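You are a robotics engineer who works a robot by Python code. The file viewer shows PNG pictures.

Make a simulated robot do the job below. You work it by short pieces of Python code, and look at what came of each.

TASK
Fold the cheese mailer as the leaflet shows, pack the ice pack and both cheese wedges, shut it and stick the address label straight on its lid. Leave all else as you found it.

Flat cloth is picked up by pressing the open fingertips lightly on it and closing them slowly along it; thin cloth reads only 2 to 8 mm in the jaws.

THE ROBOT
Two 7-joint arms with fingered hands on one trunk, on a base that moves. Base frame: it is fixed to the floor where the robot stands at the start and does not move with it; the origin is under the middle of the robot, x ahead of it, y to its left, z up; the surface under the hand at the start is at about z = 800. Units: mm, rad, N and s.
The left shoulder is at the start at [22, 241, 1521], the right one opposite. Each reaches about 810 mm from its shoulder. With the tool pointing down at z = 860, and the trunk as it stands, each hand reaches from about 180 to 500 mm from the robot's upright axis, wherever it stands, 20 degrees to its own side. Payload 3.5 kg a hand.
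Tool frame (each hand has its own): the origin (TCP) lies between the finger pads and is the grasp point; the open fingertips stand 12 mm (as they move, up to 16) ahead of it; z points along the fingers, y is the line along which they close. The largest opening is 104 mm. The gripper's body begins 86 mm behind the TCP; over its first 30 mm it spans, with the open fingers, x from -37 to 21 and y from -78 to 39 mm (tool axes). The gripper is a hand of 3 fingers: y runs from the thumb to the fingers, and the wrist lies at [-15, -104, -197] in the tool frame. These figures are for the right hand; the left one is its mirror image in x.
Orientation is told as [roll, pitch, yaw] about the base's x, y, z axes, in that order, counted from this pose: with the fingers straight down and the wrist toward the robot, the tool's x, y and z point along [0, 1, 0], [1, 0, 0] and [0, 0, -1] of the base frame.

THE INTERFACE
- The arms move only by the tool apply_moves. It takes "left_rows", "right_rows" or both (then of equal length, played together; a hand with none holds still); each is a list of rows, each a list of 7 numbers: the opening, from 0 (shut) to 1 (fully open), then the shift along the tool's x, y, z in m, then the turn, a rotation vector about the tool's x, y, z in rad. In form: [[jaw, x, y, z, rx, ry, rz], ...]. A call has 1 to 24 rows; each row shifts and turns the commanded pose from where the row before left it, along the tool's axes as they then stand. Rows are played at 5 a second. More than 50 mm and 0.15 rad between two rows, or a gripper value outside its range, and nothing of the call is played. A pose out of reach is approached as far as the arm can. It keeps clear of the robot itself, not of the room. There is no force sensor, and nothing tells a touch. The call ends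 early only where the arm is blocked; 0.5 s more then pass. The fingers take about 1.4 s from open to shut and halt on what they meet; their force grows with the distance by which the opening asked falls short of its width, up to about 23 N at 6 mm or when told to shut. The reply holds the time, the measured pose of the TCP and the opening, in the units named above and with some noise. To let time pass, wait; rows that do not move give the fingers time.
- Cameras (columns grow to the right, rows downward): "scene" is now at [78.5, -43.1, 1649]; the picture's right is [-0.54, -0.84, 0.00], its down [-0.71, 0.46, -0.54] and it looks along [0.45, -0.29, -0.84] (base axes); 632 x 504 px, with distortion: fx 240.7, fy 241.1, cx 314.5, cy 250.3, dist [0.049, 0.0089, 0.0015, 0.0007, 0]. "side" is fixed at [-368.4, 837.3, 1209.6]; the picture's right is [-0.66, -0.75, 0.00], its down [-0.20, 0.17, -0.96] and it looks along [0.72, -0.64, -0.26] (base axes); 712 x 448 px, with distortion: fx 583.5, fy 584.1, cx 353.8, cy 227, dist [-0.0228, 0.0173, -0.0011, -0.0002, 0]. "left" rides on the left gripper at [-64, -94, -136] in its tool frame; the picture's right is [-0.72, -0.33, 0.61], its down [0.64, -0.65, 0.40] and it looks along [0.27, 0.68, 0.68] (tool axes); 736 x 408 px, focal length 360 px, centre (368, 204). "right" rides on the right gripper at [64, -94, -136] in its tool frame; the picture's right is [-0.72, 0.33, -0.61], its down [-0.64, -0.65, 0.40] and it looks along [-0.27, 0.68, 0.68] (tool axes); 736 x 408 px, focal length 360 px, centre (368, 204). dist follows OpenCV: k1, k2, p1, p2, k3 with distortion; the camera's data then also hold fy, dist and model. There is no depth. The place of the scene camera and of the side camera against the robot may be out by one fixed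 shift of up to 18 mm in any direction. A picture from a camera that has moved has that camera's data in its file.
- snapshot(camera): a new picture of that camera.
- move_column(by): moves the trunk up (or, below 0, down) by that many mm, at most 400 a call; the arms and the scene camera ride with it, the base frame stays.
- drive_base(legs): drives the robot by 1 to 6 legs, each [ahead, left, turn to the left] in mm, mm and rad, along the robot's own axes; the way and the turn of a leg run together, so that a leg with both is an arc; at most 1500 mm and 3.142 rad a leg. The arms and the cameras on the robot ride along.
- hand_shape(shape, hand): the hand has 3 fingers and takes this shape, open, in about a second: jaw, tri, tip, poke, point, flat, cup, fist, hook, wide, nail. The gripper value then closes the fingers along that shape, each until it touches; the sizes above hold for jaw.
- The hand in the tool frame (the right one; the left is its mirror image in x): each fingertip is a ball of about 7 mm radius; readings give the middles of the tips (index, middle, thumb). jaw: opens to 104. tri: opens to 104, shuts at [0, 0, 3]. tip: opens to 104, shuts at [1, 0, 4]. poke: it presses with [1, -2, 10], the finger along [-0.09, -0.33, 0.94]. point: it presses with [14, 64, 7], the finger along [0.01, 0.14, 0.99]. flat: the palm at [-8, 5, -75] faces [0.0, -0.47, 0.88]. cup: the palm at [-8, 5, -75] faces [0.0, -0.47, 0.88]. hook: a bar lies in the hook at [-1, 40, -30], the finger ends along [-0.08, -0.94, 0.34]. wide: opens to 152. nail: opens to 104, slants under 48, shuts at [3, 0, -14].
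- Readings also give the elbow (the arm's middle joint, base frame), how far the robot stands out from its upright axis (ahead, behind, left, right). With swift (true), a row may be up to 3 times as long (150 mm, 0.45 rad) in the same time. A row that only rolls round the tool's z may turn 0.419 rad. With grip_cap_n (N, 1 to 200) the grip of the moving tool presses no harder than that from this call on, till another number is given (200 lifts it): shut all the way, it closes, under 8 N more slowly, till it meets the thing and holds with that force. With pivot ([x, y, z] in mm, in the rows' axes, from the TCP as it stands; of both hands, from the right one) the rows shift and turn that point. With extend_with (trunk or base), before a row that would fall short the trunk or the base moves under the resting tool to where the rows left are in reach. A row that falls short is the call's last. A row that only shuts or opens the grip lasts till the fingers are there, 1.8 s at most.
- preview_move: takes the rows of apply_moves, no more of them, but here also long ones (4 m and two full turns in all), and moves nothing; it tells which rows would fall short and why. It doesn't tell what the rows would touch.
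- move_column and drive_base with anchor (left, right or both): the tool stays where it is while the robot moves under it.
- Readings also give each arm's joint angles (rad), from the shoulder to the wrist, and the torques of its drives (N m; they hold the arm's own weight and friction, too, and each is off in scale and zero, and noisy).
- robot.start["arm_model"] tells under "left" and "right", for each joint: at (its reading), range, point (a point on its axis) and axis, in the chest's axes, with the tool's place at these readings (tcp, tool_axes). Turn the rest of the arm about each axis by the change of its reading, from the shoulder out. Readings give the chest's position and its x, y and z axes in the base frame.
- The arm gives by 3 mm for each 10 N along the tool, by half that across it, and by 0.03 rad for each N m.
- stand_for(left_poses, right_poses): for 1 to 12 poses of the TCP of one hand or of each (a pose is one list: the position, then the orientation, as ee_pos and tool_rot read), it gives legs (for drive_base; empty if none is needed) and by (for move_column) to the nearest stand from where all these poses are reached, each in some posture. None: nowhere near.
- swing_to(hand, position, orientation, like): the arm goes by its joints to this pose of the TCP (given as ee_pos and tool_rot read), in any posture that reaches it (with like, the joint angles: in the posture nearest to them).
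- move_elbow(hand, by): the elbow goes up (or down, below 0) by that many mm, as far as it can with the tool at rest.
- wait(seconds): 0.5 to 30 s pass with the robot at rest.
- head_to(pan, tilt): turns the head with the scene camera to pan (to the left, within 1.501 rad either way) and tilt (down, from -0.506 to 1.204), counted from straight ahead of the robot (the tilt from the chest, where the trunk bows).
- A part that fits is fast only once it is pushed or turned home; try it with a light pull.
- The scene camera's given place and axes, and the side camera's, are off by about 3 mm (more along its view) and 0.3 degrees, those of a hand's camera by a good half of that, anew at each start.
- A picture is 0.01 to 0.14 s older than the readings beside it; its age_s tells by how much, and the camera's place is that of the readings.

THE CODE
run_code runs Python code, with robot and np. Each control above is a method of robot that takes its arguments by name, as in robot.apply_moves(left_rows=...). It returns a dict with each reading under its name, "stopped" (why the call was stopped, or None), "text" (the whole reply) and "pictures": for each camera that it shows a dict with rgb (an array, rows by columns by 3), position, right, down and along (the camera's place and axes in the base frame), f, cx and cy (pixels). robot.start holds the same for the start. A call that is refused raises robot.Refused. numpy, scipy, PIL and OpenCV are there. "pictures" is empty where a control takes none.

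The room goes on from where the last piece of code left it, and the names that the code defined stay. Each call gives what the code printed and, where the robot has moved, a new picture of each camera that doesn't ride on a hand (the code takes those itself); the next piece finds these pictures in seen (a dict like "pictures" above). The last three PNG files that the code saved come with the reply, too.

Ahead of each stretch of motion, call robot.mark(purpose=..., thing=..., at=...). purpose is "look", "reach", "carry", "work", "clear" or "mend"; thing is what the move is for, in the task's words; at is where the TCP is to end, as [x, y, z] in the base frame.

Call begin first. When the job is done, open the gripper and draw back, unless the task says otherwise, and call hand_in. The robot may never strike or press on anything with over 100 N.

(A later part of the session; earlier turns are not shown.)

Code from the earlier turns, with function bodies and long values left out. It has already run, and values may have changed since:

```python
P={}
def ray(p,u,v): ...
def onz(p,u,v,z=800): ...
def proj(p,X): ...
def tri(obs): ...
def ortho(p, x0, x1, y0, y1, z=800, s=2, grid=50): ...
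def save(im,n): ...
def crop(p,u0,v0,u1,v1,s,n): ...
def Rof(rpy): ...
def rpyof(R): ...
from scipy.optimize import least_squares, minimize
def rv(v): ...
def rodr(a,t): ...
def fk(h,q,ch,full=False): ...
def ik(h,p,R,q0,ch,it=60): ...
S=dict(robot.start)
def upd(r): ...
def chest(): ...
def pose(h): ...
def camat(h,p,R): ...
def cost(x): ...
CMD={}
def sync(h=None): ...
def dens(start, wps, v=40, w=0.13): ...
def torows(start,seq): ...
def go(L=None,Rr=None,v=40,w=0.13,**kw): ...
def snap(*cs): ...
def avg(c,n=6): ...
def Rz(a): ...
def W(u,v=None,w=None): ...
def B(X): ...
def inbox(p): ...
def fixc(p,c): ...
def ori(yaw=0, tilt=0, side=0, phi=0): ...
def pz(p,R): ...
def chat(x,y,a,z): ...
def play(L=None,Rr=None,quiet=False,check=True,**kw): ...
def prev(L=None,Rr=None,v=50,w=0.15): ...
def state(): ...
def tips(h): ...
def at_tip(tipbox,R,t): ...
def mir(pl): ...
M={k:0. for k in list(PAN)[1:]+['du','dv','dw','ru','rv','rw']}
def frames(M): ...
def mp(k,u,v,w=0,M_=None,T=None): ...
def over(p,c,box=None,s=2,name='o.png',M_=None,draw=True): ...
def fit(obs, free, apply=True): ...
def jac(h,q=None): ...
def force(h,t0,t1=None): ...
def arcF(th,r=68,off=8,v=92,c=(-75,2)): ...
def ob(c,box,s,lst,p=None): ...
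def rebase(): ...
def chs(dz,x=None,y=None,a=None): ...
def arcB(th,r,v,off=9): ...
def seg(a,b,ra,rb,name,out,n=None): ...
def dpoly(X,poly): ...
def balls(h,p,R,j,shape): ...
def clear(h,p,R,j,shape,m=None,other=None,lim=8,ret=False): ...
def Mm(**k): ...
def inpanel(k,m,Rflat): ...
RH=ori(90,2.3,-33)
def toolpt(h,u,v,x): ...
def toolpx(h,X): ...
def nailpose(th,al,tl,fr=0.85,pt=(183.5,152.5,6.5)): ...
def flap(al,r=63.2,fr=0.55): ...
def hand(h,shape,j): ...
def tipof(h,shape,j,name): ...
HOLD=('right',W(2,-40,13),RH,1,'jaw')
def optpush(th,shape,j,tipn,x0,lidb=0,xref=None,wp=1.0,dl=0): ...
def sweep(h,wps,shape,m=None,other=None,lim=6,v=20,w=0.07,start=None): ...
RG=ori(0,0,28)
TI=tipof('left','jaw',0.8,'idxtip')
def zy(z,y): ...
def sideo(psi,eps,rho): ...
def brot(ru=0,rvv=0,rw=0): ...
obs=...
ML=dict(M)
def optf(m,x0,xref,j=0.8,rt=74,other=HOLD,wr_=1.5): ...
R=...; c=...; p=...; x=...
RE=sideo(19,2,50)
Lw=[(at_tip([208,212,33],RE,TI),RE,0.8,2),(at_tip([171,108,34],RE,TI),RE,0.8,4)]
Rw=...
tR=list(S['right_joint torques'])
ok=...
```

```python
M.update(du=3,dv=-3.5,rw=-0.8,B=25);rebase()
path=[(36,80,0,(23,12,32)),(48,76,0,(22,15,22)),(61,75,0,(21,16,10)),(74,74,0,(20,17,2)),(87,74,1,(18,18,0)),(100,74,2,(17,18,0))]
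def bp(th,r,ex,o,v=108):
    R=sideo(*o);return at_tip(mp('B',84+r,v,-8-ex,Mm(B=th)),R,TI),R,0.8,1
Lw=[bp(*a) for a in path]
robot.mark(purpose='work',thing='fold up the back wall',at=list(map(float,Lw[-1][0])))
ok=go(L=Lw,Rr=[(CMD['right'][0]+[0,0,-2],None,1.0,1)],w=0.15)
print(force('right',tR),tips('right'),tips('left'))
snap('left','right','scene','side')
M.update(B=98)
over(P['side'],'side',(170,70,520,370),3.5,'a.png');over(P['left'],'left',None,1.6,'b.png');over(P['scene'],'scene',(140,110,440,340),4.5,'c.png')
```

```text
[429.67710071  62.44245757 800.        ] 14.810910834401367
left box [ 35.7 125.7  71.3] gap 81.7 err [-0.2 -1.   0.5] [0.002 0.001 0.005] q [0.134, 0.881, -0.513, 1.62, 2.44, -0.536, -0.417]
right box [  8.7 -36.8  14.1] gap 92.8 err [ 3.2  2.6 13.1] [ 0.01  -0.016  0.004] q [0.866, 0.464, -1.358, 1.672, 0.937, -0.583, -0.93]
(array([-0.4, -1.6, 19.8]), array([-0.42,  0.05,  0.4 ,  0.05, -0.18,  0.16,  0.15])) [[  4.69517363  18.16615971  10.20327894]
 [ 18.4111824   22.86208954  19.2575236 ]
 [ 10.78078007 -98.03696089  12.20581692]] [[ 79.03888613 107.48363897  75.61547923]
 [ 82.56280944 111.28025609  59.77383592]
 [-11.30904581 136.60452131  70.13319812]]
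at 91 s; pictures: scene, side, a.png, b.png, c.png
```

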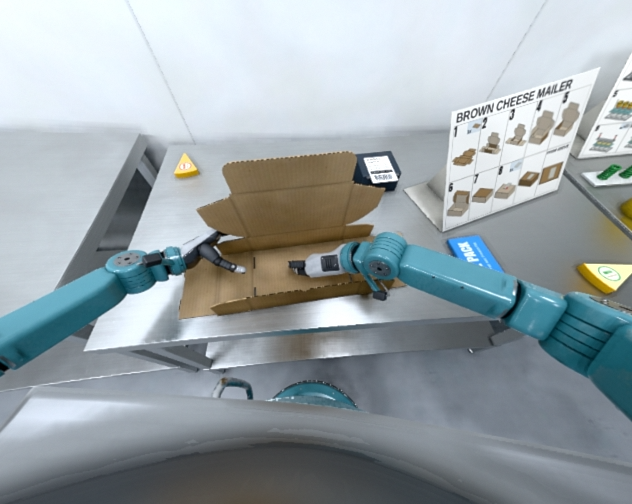

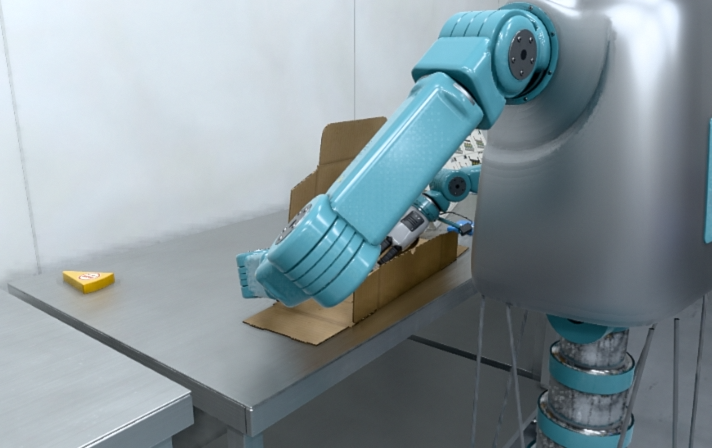

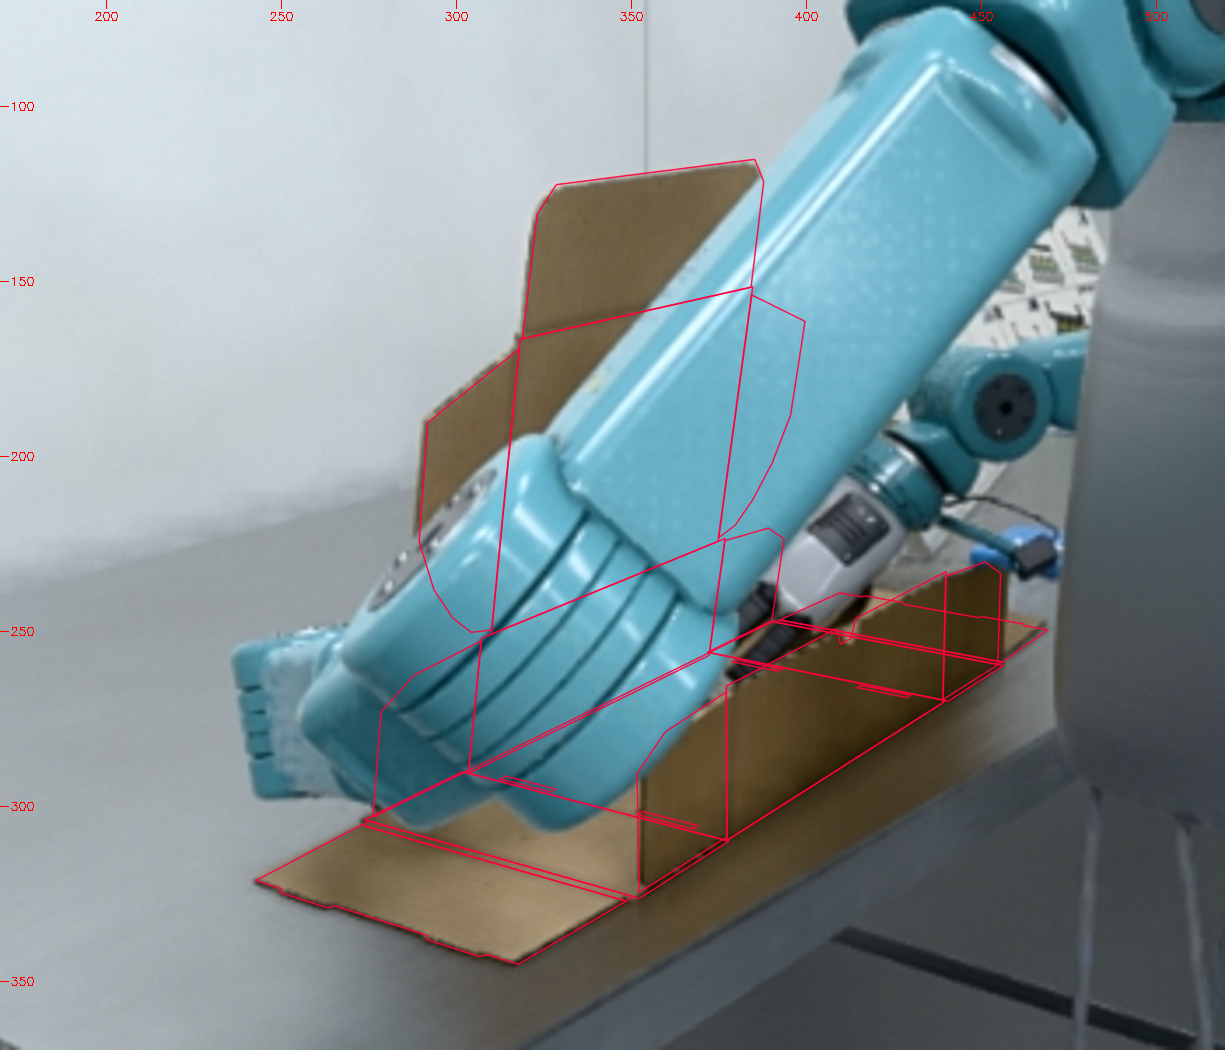

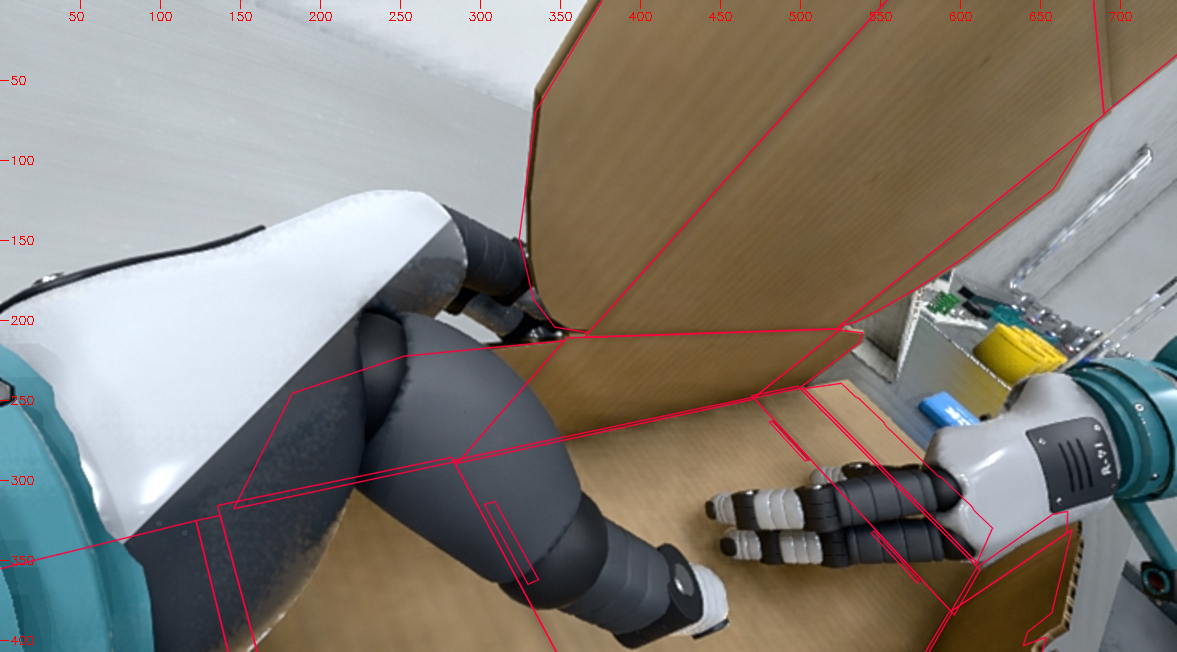

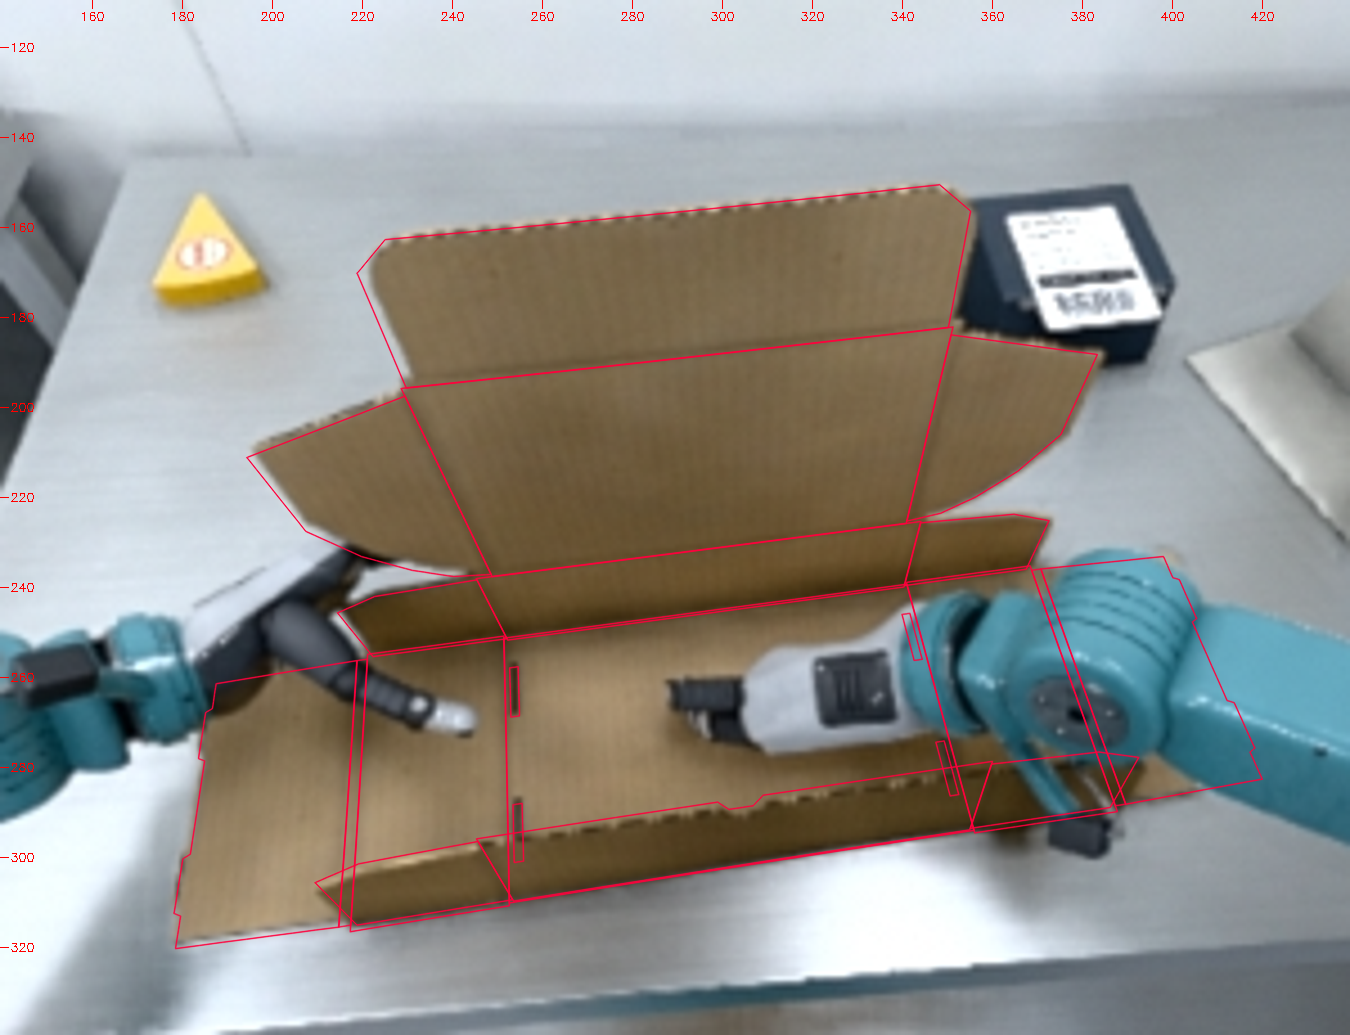

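```python
TM=tipof('left','jaw',0.8,'midtip')
def bm(th,r,o,v=108):
    R=sideo(*o);return at_tip(mp('B',84+r,v,-7.5,Mm(B=th)),R,TM),R,0.8,1
Lw=[bm(113,63,(16,18,0)),bm(126,66,(15,17,0))]
ok=go(L=Lw,w=0.15)
print(force('right',tR),tips('right'),tips('left'))
snap('left','right','scene','side')
M.update(B=124,lid=-4)
over(P['side'],'side',(170,70,520,370),3.5,'a.png');over(P['left'],'left',None,1.6,'b.png');over(P['scene'],'scene',(140,150,440,380),4.5,'c.png')
```

```text
left box [  4.5 118.9  72.5] gap 83.8 err [ 0.2 -1.4  2.3] [ 0.004 -0.001  0.003] q [-0.014, 0.88, -0.452, 1.747, 2.447, -0.443, -0.454]
right box [  8.4 -36.9  14.2] gap 91.6 err [ 2.8  2.5 13.2] [ 0.014 -0.013 -0.003] q [0.86, 0.466, -1.354, 1.674, 0.929, -0.583, -0.922]
(array([-1.3, -1.5, 19.5]), array([ 0.09,  0.05, -0.19,  0.04, -0.09,  0.17, -0.1 ])) [[  4.90039325  15.95506072   9.36671871]
 [ 18.49266174  22.65068051  19.63262894]
 [ 11.45180665 -95.90883045  11.53209068]] [[ 50.76497423 100.77130834  77.28589944]
 [ 54.25156422 105.28750683  61.01513912]
 [-42.93085151 128.19881423  71.28305354]]
at 94 s; pictures: scene, side, a.png, b.png, c.png
```

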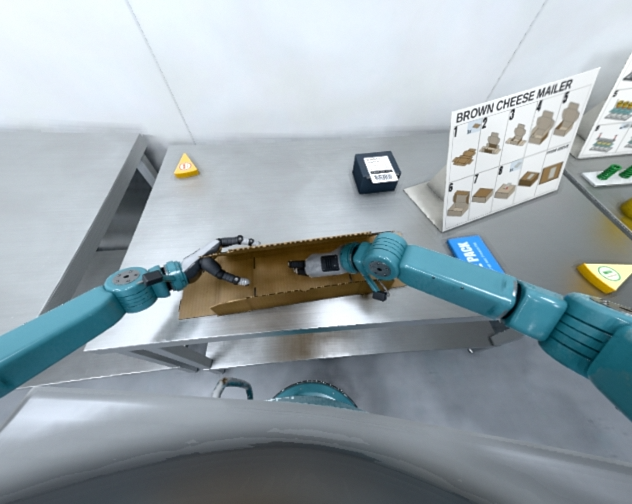

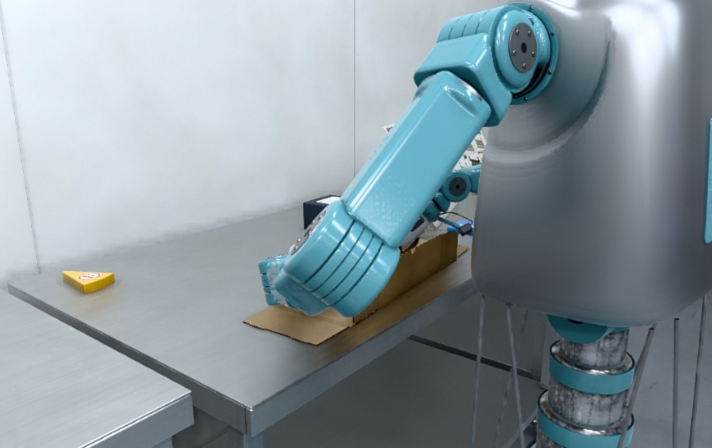

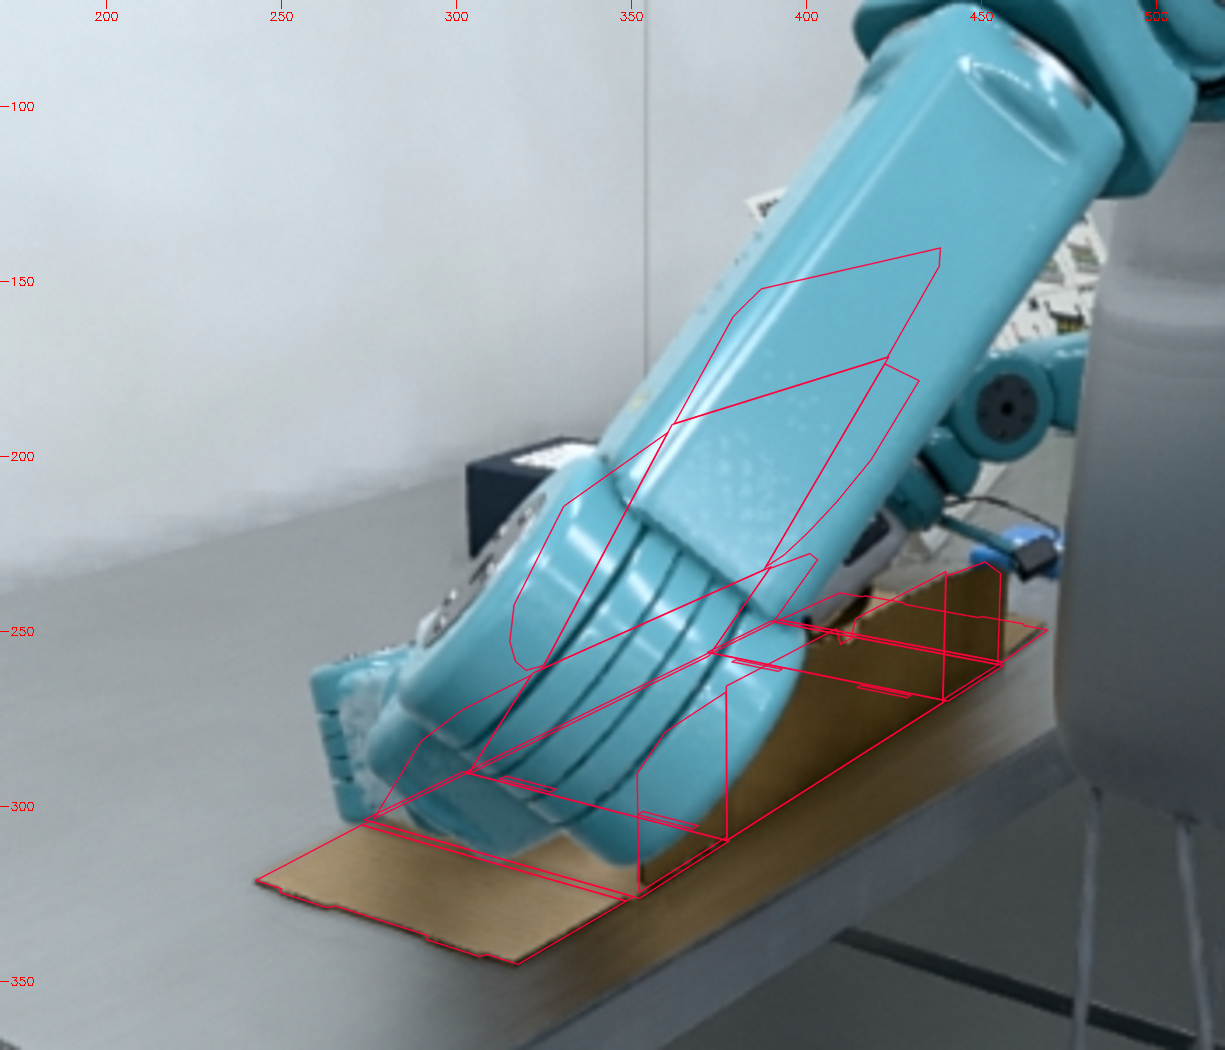

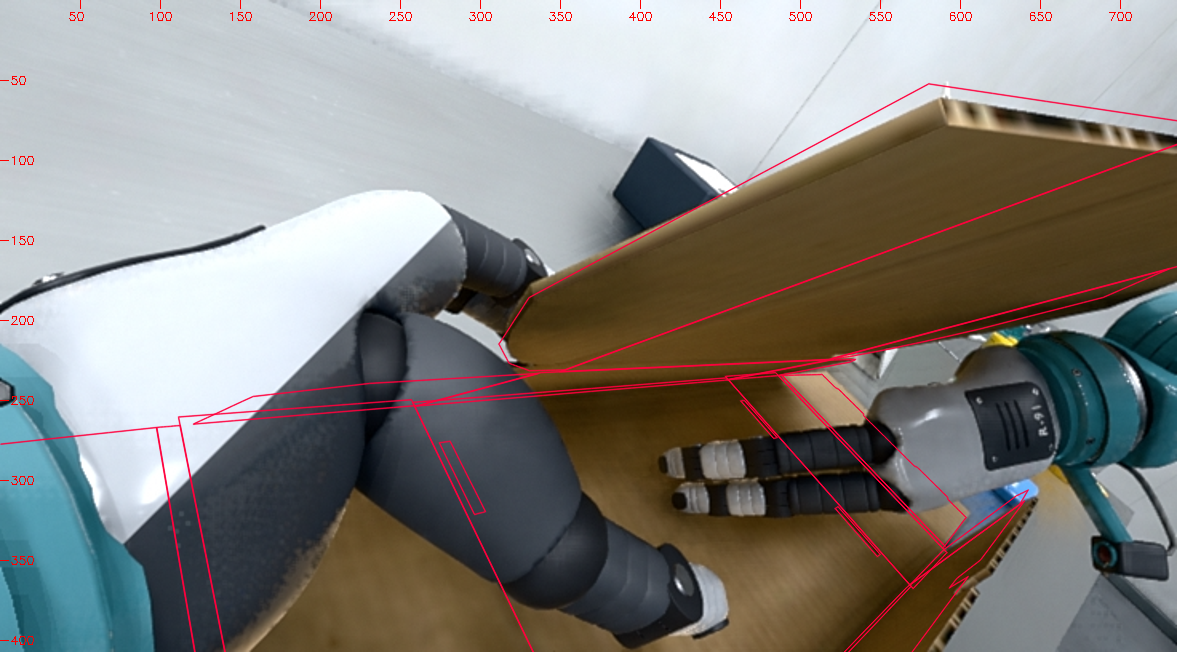

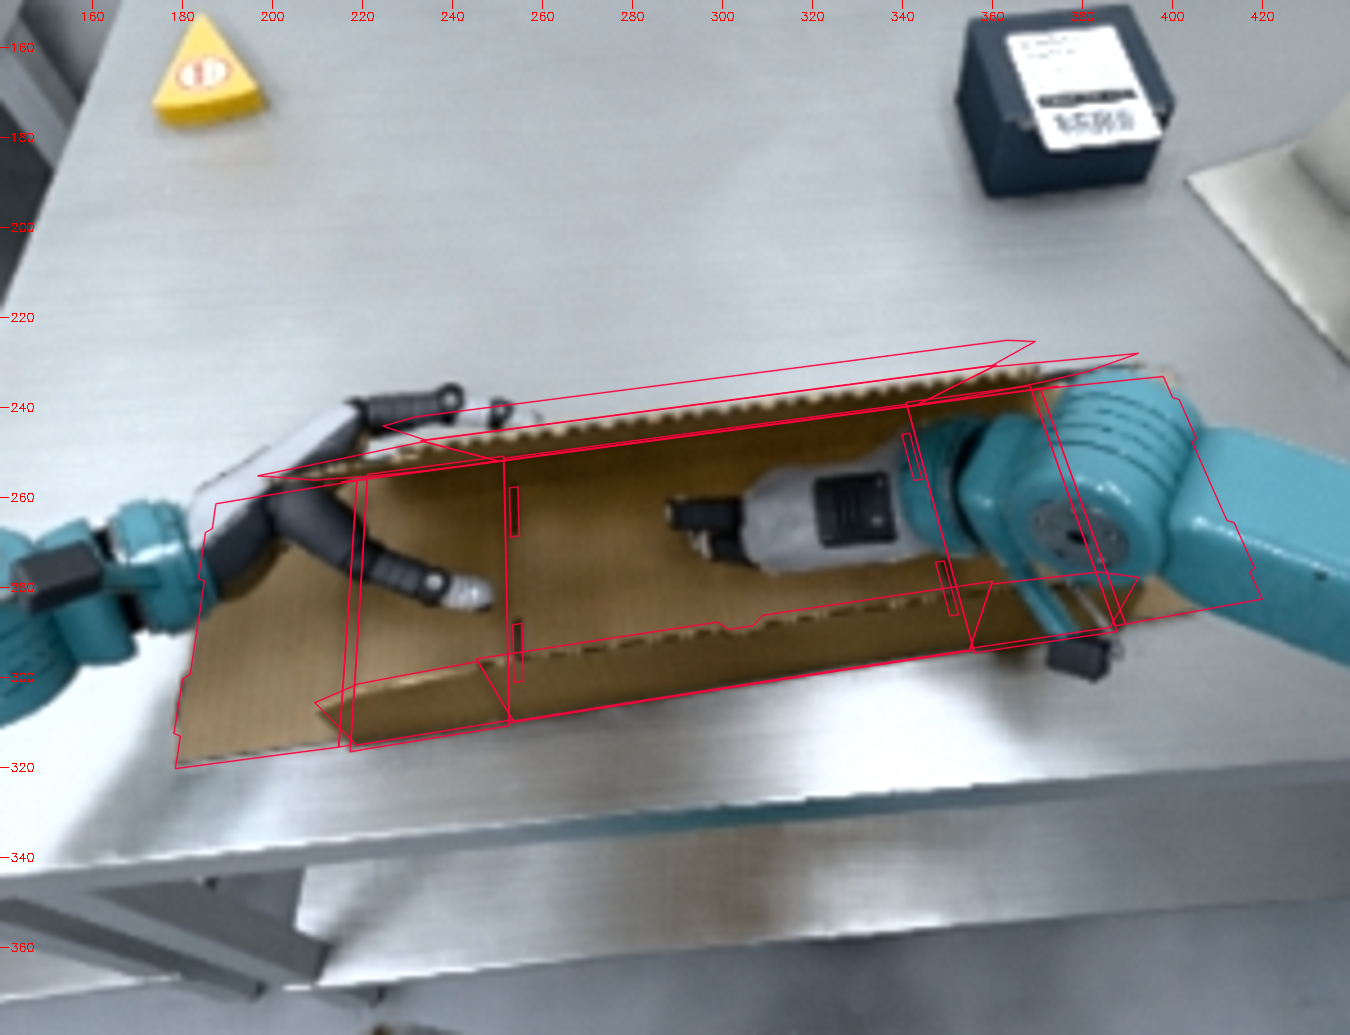

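```python
Lw=[bm(134,67,(15,16,0)),bm(143,68,(15,15,0))]
ok=go(L=Lw,w=0.15)
print(force('right',tR),tips('right'),tips('left'))
snap('left','right','scene','side')
M.update(B=137,lid=-18)
over(P['left'],'left',None,1.6,'b.png');over(P['scene'],'scene',(140,180,440,350),4.5,'c.png')
```

```text
left box [ -8.1 119.5  65.3] gap 84.5 err [ 4.6 -1.1  6. ] [ 0.003 -0.017  0.006] q [-0.087, 0.819, -0.387, 1.728, 2.47, -0.501, -0.532]
right box [  7.3 -36.3  12.8] gap 91.7 err [ 1.7  3.1 11.8] [ 0.016 -0.012  0.001] q [0.862, 0.466, -1.356, 1.674, 0.937, -0.579, -0.929]
(array([-3.7, -1.7, 20.6]), array([ 0.33, -0.  , -0.33, -0.05,  0.19,  0.01,  0.04])) [[  3.60535226  16.54712178   8.07254368]
 [ 17.17111387  23.27651574  18.35142343]
 [  9.82568371 -95.21262107  10.09920467]] [[ 38.22359747 101.73124708  71.07609948]
 [ 44.54699084 105.93076712  56.0136054 ]
 [-55.5017594  128.64248177  63.42411108]]
at 97 s; pictures: scene, side, b.png, c.png
```

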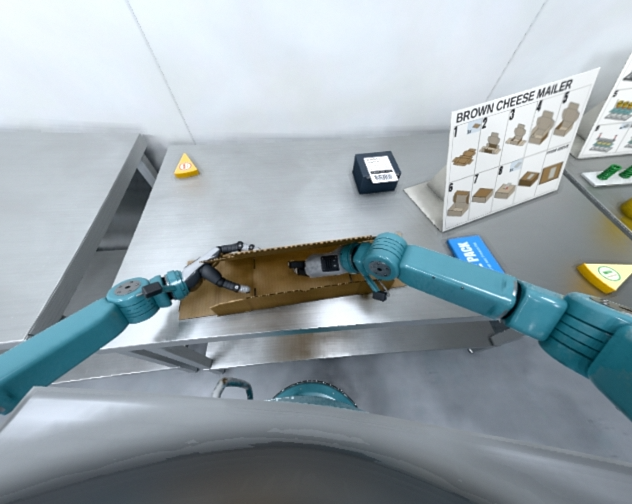

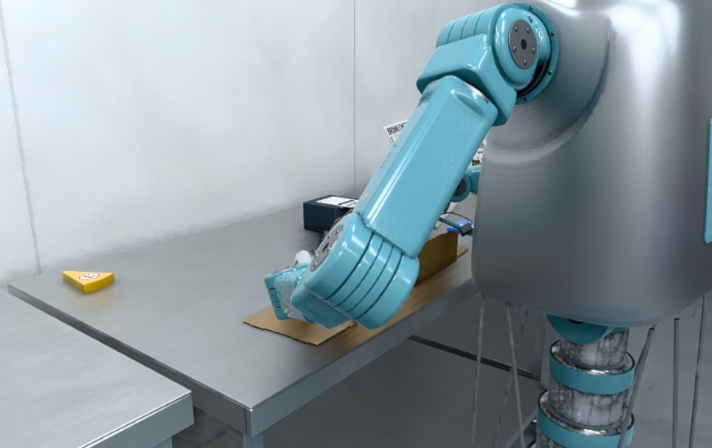

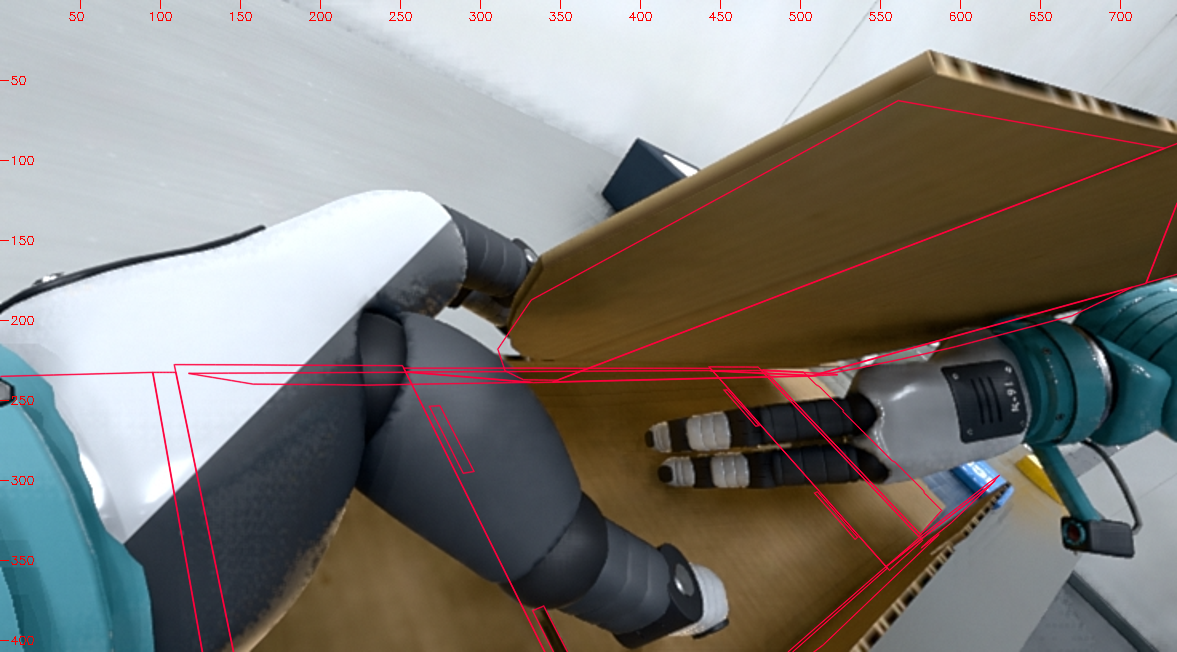

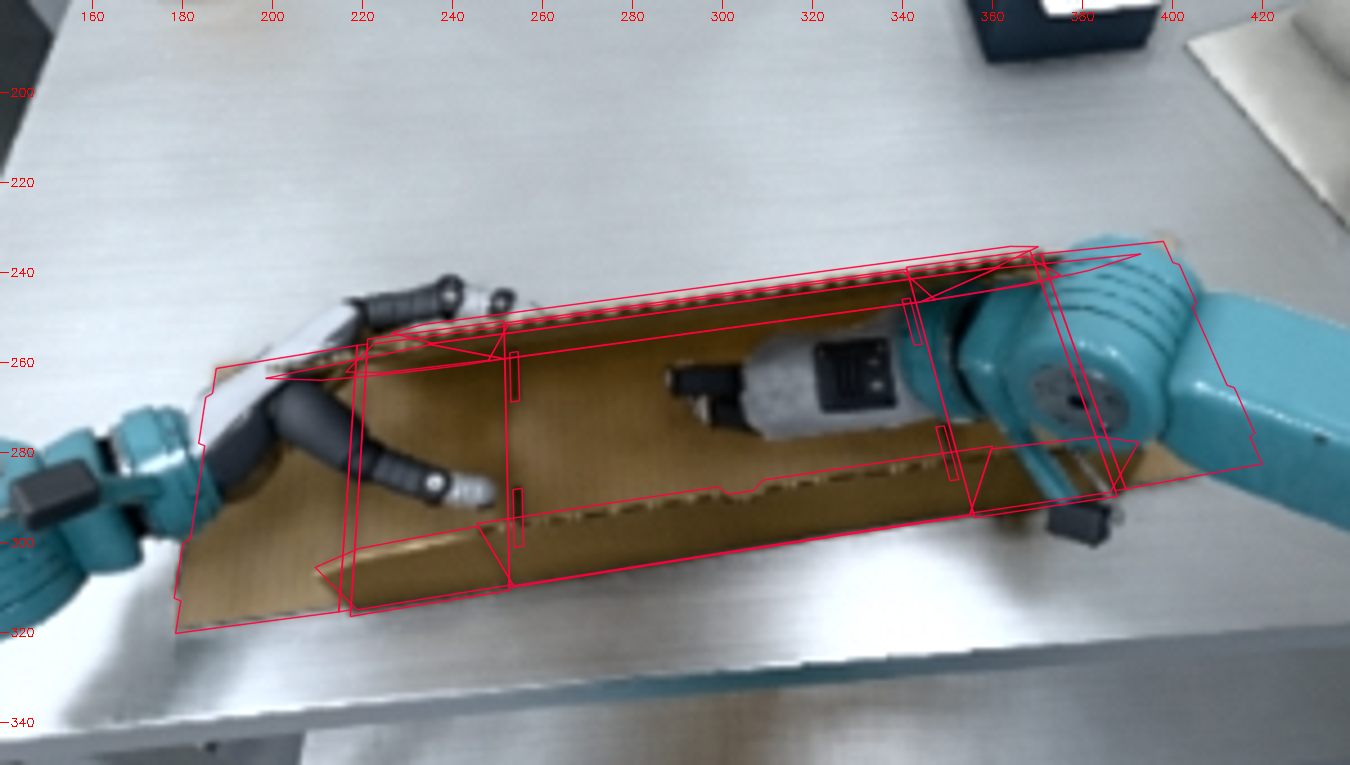

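```python
Lw=[bm(125,64,(15,17,0)),bm(106,62,(16,18,0)),bm(90,60,(16,18,0)),bm(74,58,(16,18,0),v=125)]
robot.mark(purpose='clear',thing='back wall',at=list(map(float,Lw[-1][0])))
ok=go(L=Lw,w=0.15)
snap('left','right','scene','side')
M.update(B=86,lid=-6)
over(P['side'],'side',(170,70,520,370),3.5,'a.png');over(P['left'],'left',None,1.6,'b.png');over(P['scene'],'scene',(140,90,440,340),4.5,'c.png')
```

```text
left box [ 57.8 136.3  65.3] gap 82.1 err [-2.5 -1.6 -0.8] [ 0.001  0.003 -0.005] q [0.183, 0.833, -0.482, 1.499, 2.407, -0.627, -0.403]
right box [  6.4 -38.2  12.6] gap 93.0 err [ 0.8  1.2 11.6] [ 0.013 -0.012 -0.002] q [0.86, 0.466, -1.354, 1.676, 0.929, -0.586, -0.92]
at 100 s; pictures: scene, side, a.png, b.png, c.png
```

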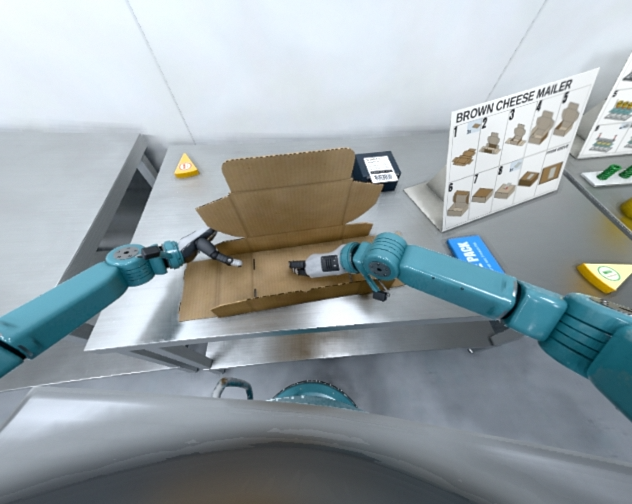

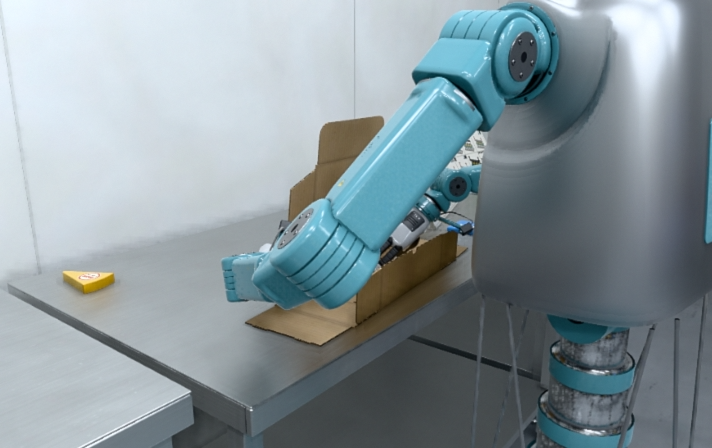

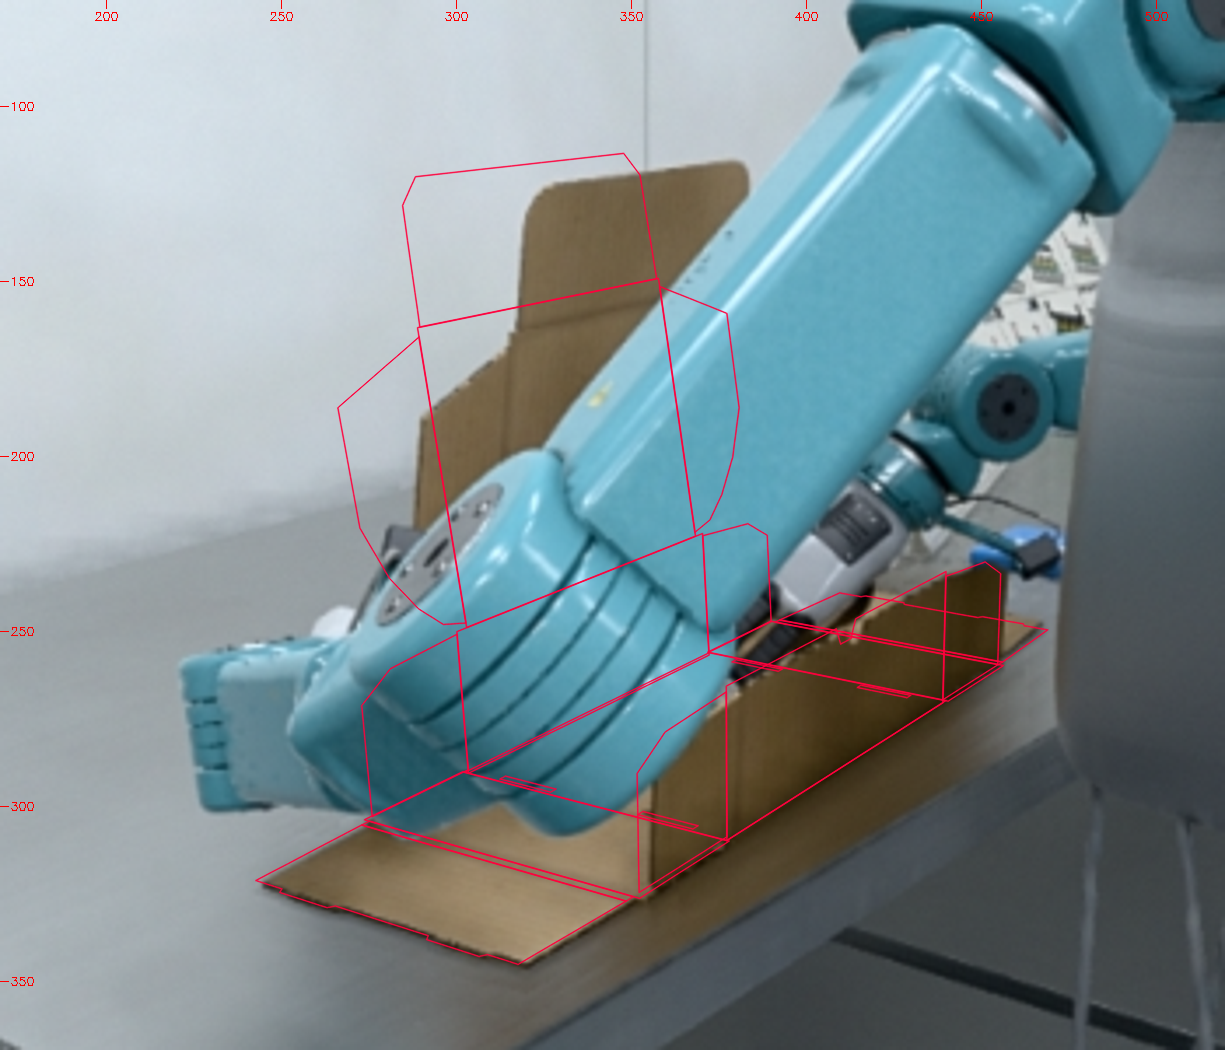

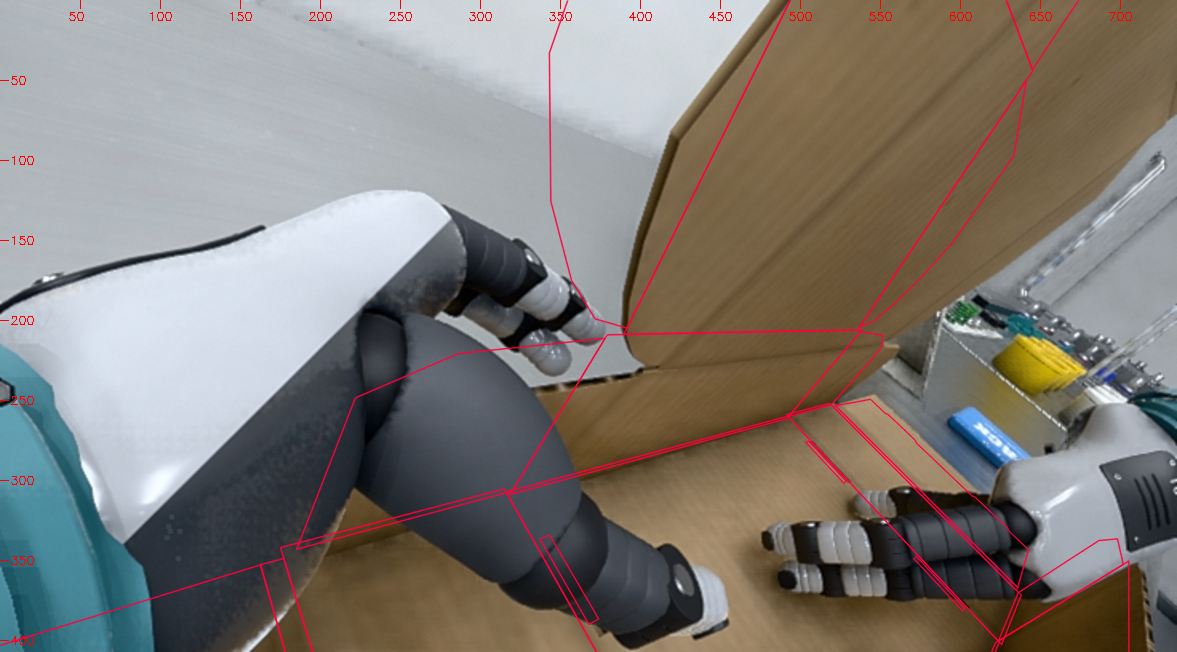

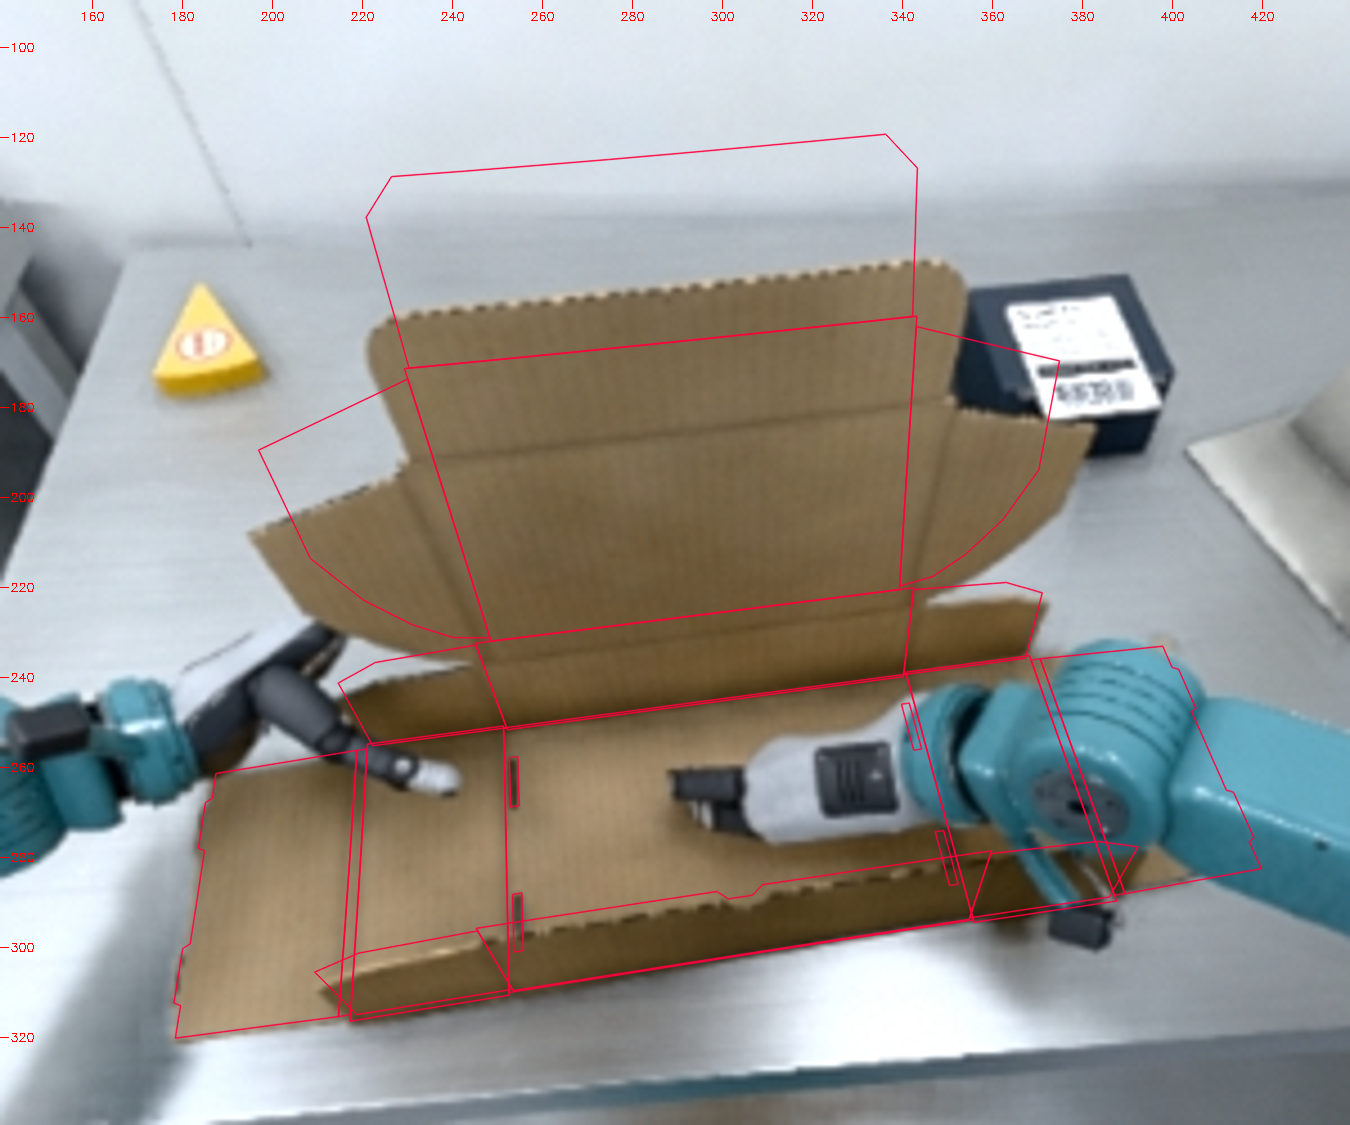

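```python
M.update(B=96,lid=0)
obs=ob('scene',(140,90),4.5,[('lid',328,116,407,462),('lid',328,-116,950,399),('DL',297,189,247,535),('DR',297,-189,1096,425),('BR',146,-204,1048,603),('lid',164.5,116,484,664),('lid',164.5,-116,916,607),('L2',-79,293.5,174,1040),('L2',79,293.5,215,775),('FL',-146,204,316,985)])+\
ob('side',(170,70),3.5,[('L2',79,293.5,260,884),('L2',-79,293.5,527,966),('DL',297,189,420,419),('lid',328,116,511,334),('FR',-146,-204,1007,580)])+\
ob('left',(0,0),1.6,[('lid',164.5,116,648,371),('DL',297,189,675,136),('BR',146,-204,898,346)])
fit(obs,['du','dv','rw','B','lid','F','DL','DR'])
```

```text
{'du': -2.3, 'dv': -0.5, 'rw': 0.0, 'B': 97.2, 'lid': -26.8, 'F': 87.8, 'DL': -113.1, 'DR': 38.4} [[0.8, -20.7], [-8.4, -18.1], [55.6, -35.0], [-9.2, -4.8], [0.3, 1.9], [1.8, 0.6], [-2.1, 1.5], [0.3, 0.5], [0.2, 0.3], [-0.3, -0.4], [-0.1, -0.9], [-1.2, -0.3], [-15.2, -0.9], [-30.1, 1.5], [0.6, -1.6], [4.6, 0.8], [0.6, -105.2], [-1.4, 9.8]]
at 100 s; pictures: none, as the robot has not moved
```

```python
M.update(B=96,lid=0,DL=0,DR=0)
obs[-2]=ob('left',(0,0),1.6,[('DL',235,188,675,136)])[0];obs=obs[:-1]
fit(obs,['du','dv','rw','B','lid','F','DL','DR'])
```

```text
{'du': -1.5, 'dv': -1.4, 'rw': 0.4, 'B': 95.9, 'lid': -0.2, 'F': 87.2, 'DL': 1.8, 'DR': -1.7} [[-1.0, 0.2], [-0.2, 0.2], [0.4, -0.1], [-0.9, 0.3], [0.1, 0.8], [2.0, 0.1], [-2.2, 0.5], [0.9, 0.8], [0.3, 0.6], [0.3, -0.0], [0.5, -0.8], [-0.2, -0.5], [-0.2, -0.2], [-0.5, 0.3], [0.2, -1.9], [2.6, -1.5], [-12.3, 7.5]]
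at 100 s; pictures: none, as the robot has not moved
```

```python
M.update(DL=2,DR=0);rebase()
TT=tipof('left','jaw',0.8,'thtip')
def bt(th,r=100,v=122,off=8.2,o=(4,15,8)):
    R=sideo(*o);return at_tip(mp('lid',84+r,v,off,Mm(B=th)),R,TT),R,0.8,1
for th,o in[(96,(4,15,0)),(76,(4,15,10)),(56,(4,14,20))]:
    print(th,clear('left',*bt(th,o=o)[:3],'jaw',Mm(B=th),HOLD),np.round(B(bt(th,o=o)[0])))
Lw=[bt(96,off=30,v=135,o=(6,16,0)),bt(96,o=(4,15,0))]
print(sweep('left',Lw,'jaw'))
```

```text
[428.60787642  60.71180419 800.        ] 15.17283589693557
96 {'th-DL': -2, 'thtip-DL': 0, 'thtip-lid': 2} [114. 121. 100.]
76 {'thtip-DL': 0, 'thtip-lid': 2, 'th-DL': 2} [148. 123.  92.]
56 {'thtip-DL': 0, 'thtip-lid': 2, 'th-DL': 4} [179. 125.  73.]
{'th-DL': (-2, 4), 'thtip-DL': (0, 4), 'thtip-lid': (2, 4)}
at 100 s; pictures: none, as the robot has not moved
```

```python
Lw=[bt(96,off=25,v=130,o=(3,16,0)),bt(92,o=(0,15,2)),bt(74,o=(1,15,10)),bt(56,o=(2,14,20))]
robot.mark(purpose='work',thing='set the back wall upright',at=list(map(float,Lw[-1][0])))
ok=go(L=Lw+[(None,None,None,7)]+[bt(76,o=(1,15,10)),bt(96,off=14,v=128,o=(2,15,0))],w=0.15)
snap('left','right','scene','side')
M.update(B=88)
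over(P['side'],'side',(170,70,520,370),3.5,'a.png');over(P['scene'],'scene',(140,90,440,340),4.5,'c.png')
```

```text
left box [108.1 127.7  98.9] gap 85.1 err [-0.3 -0.6 -0.7] [ 0.005  0.004 -0.002] q [0.182, 0.84, -0.48, 1.637, 2.393, -0.298, -0.26]
right box [  7.3 -34.3  13.4] gap 91.8 err [ 0.5  3.8 12.4] [ 0.017 -0.01   0.003] q [0.862, 0.464, -1.356, 1.672, 0.937, -0.579, -0.927]
at 104 s; pictures: scene, side, a.png, c.png
```

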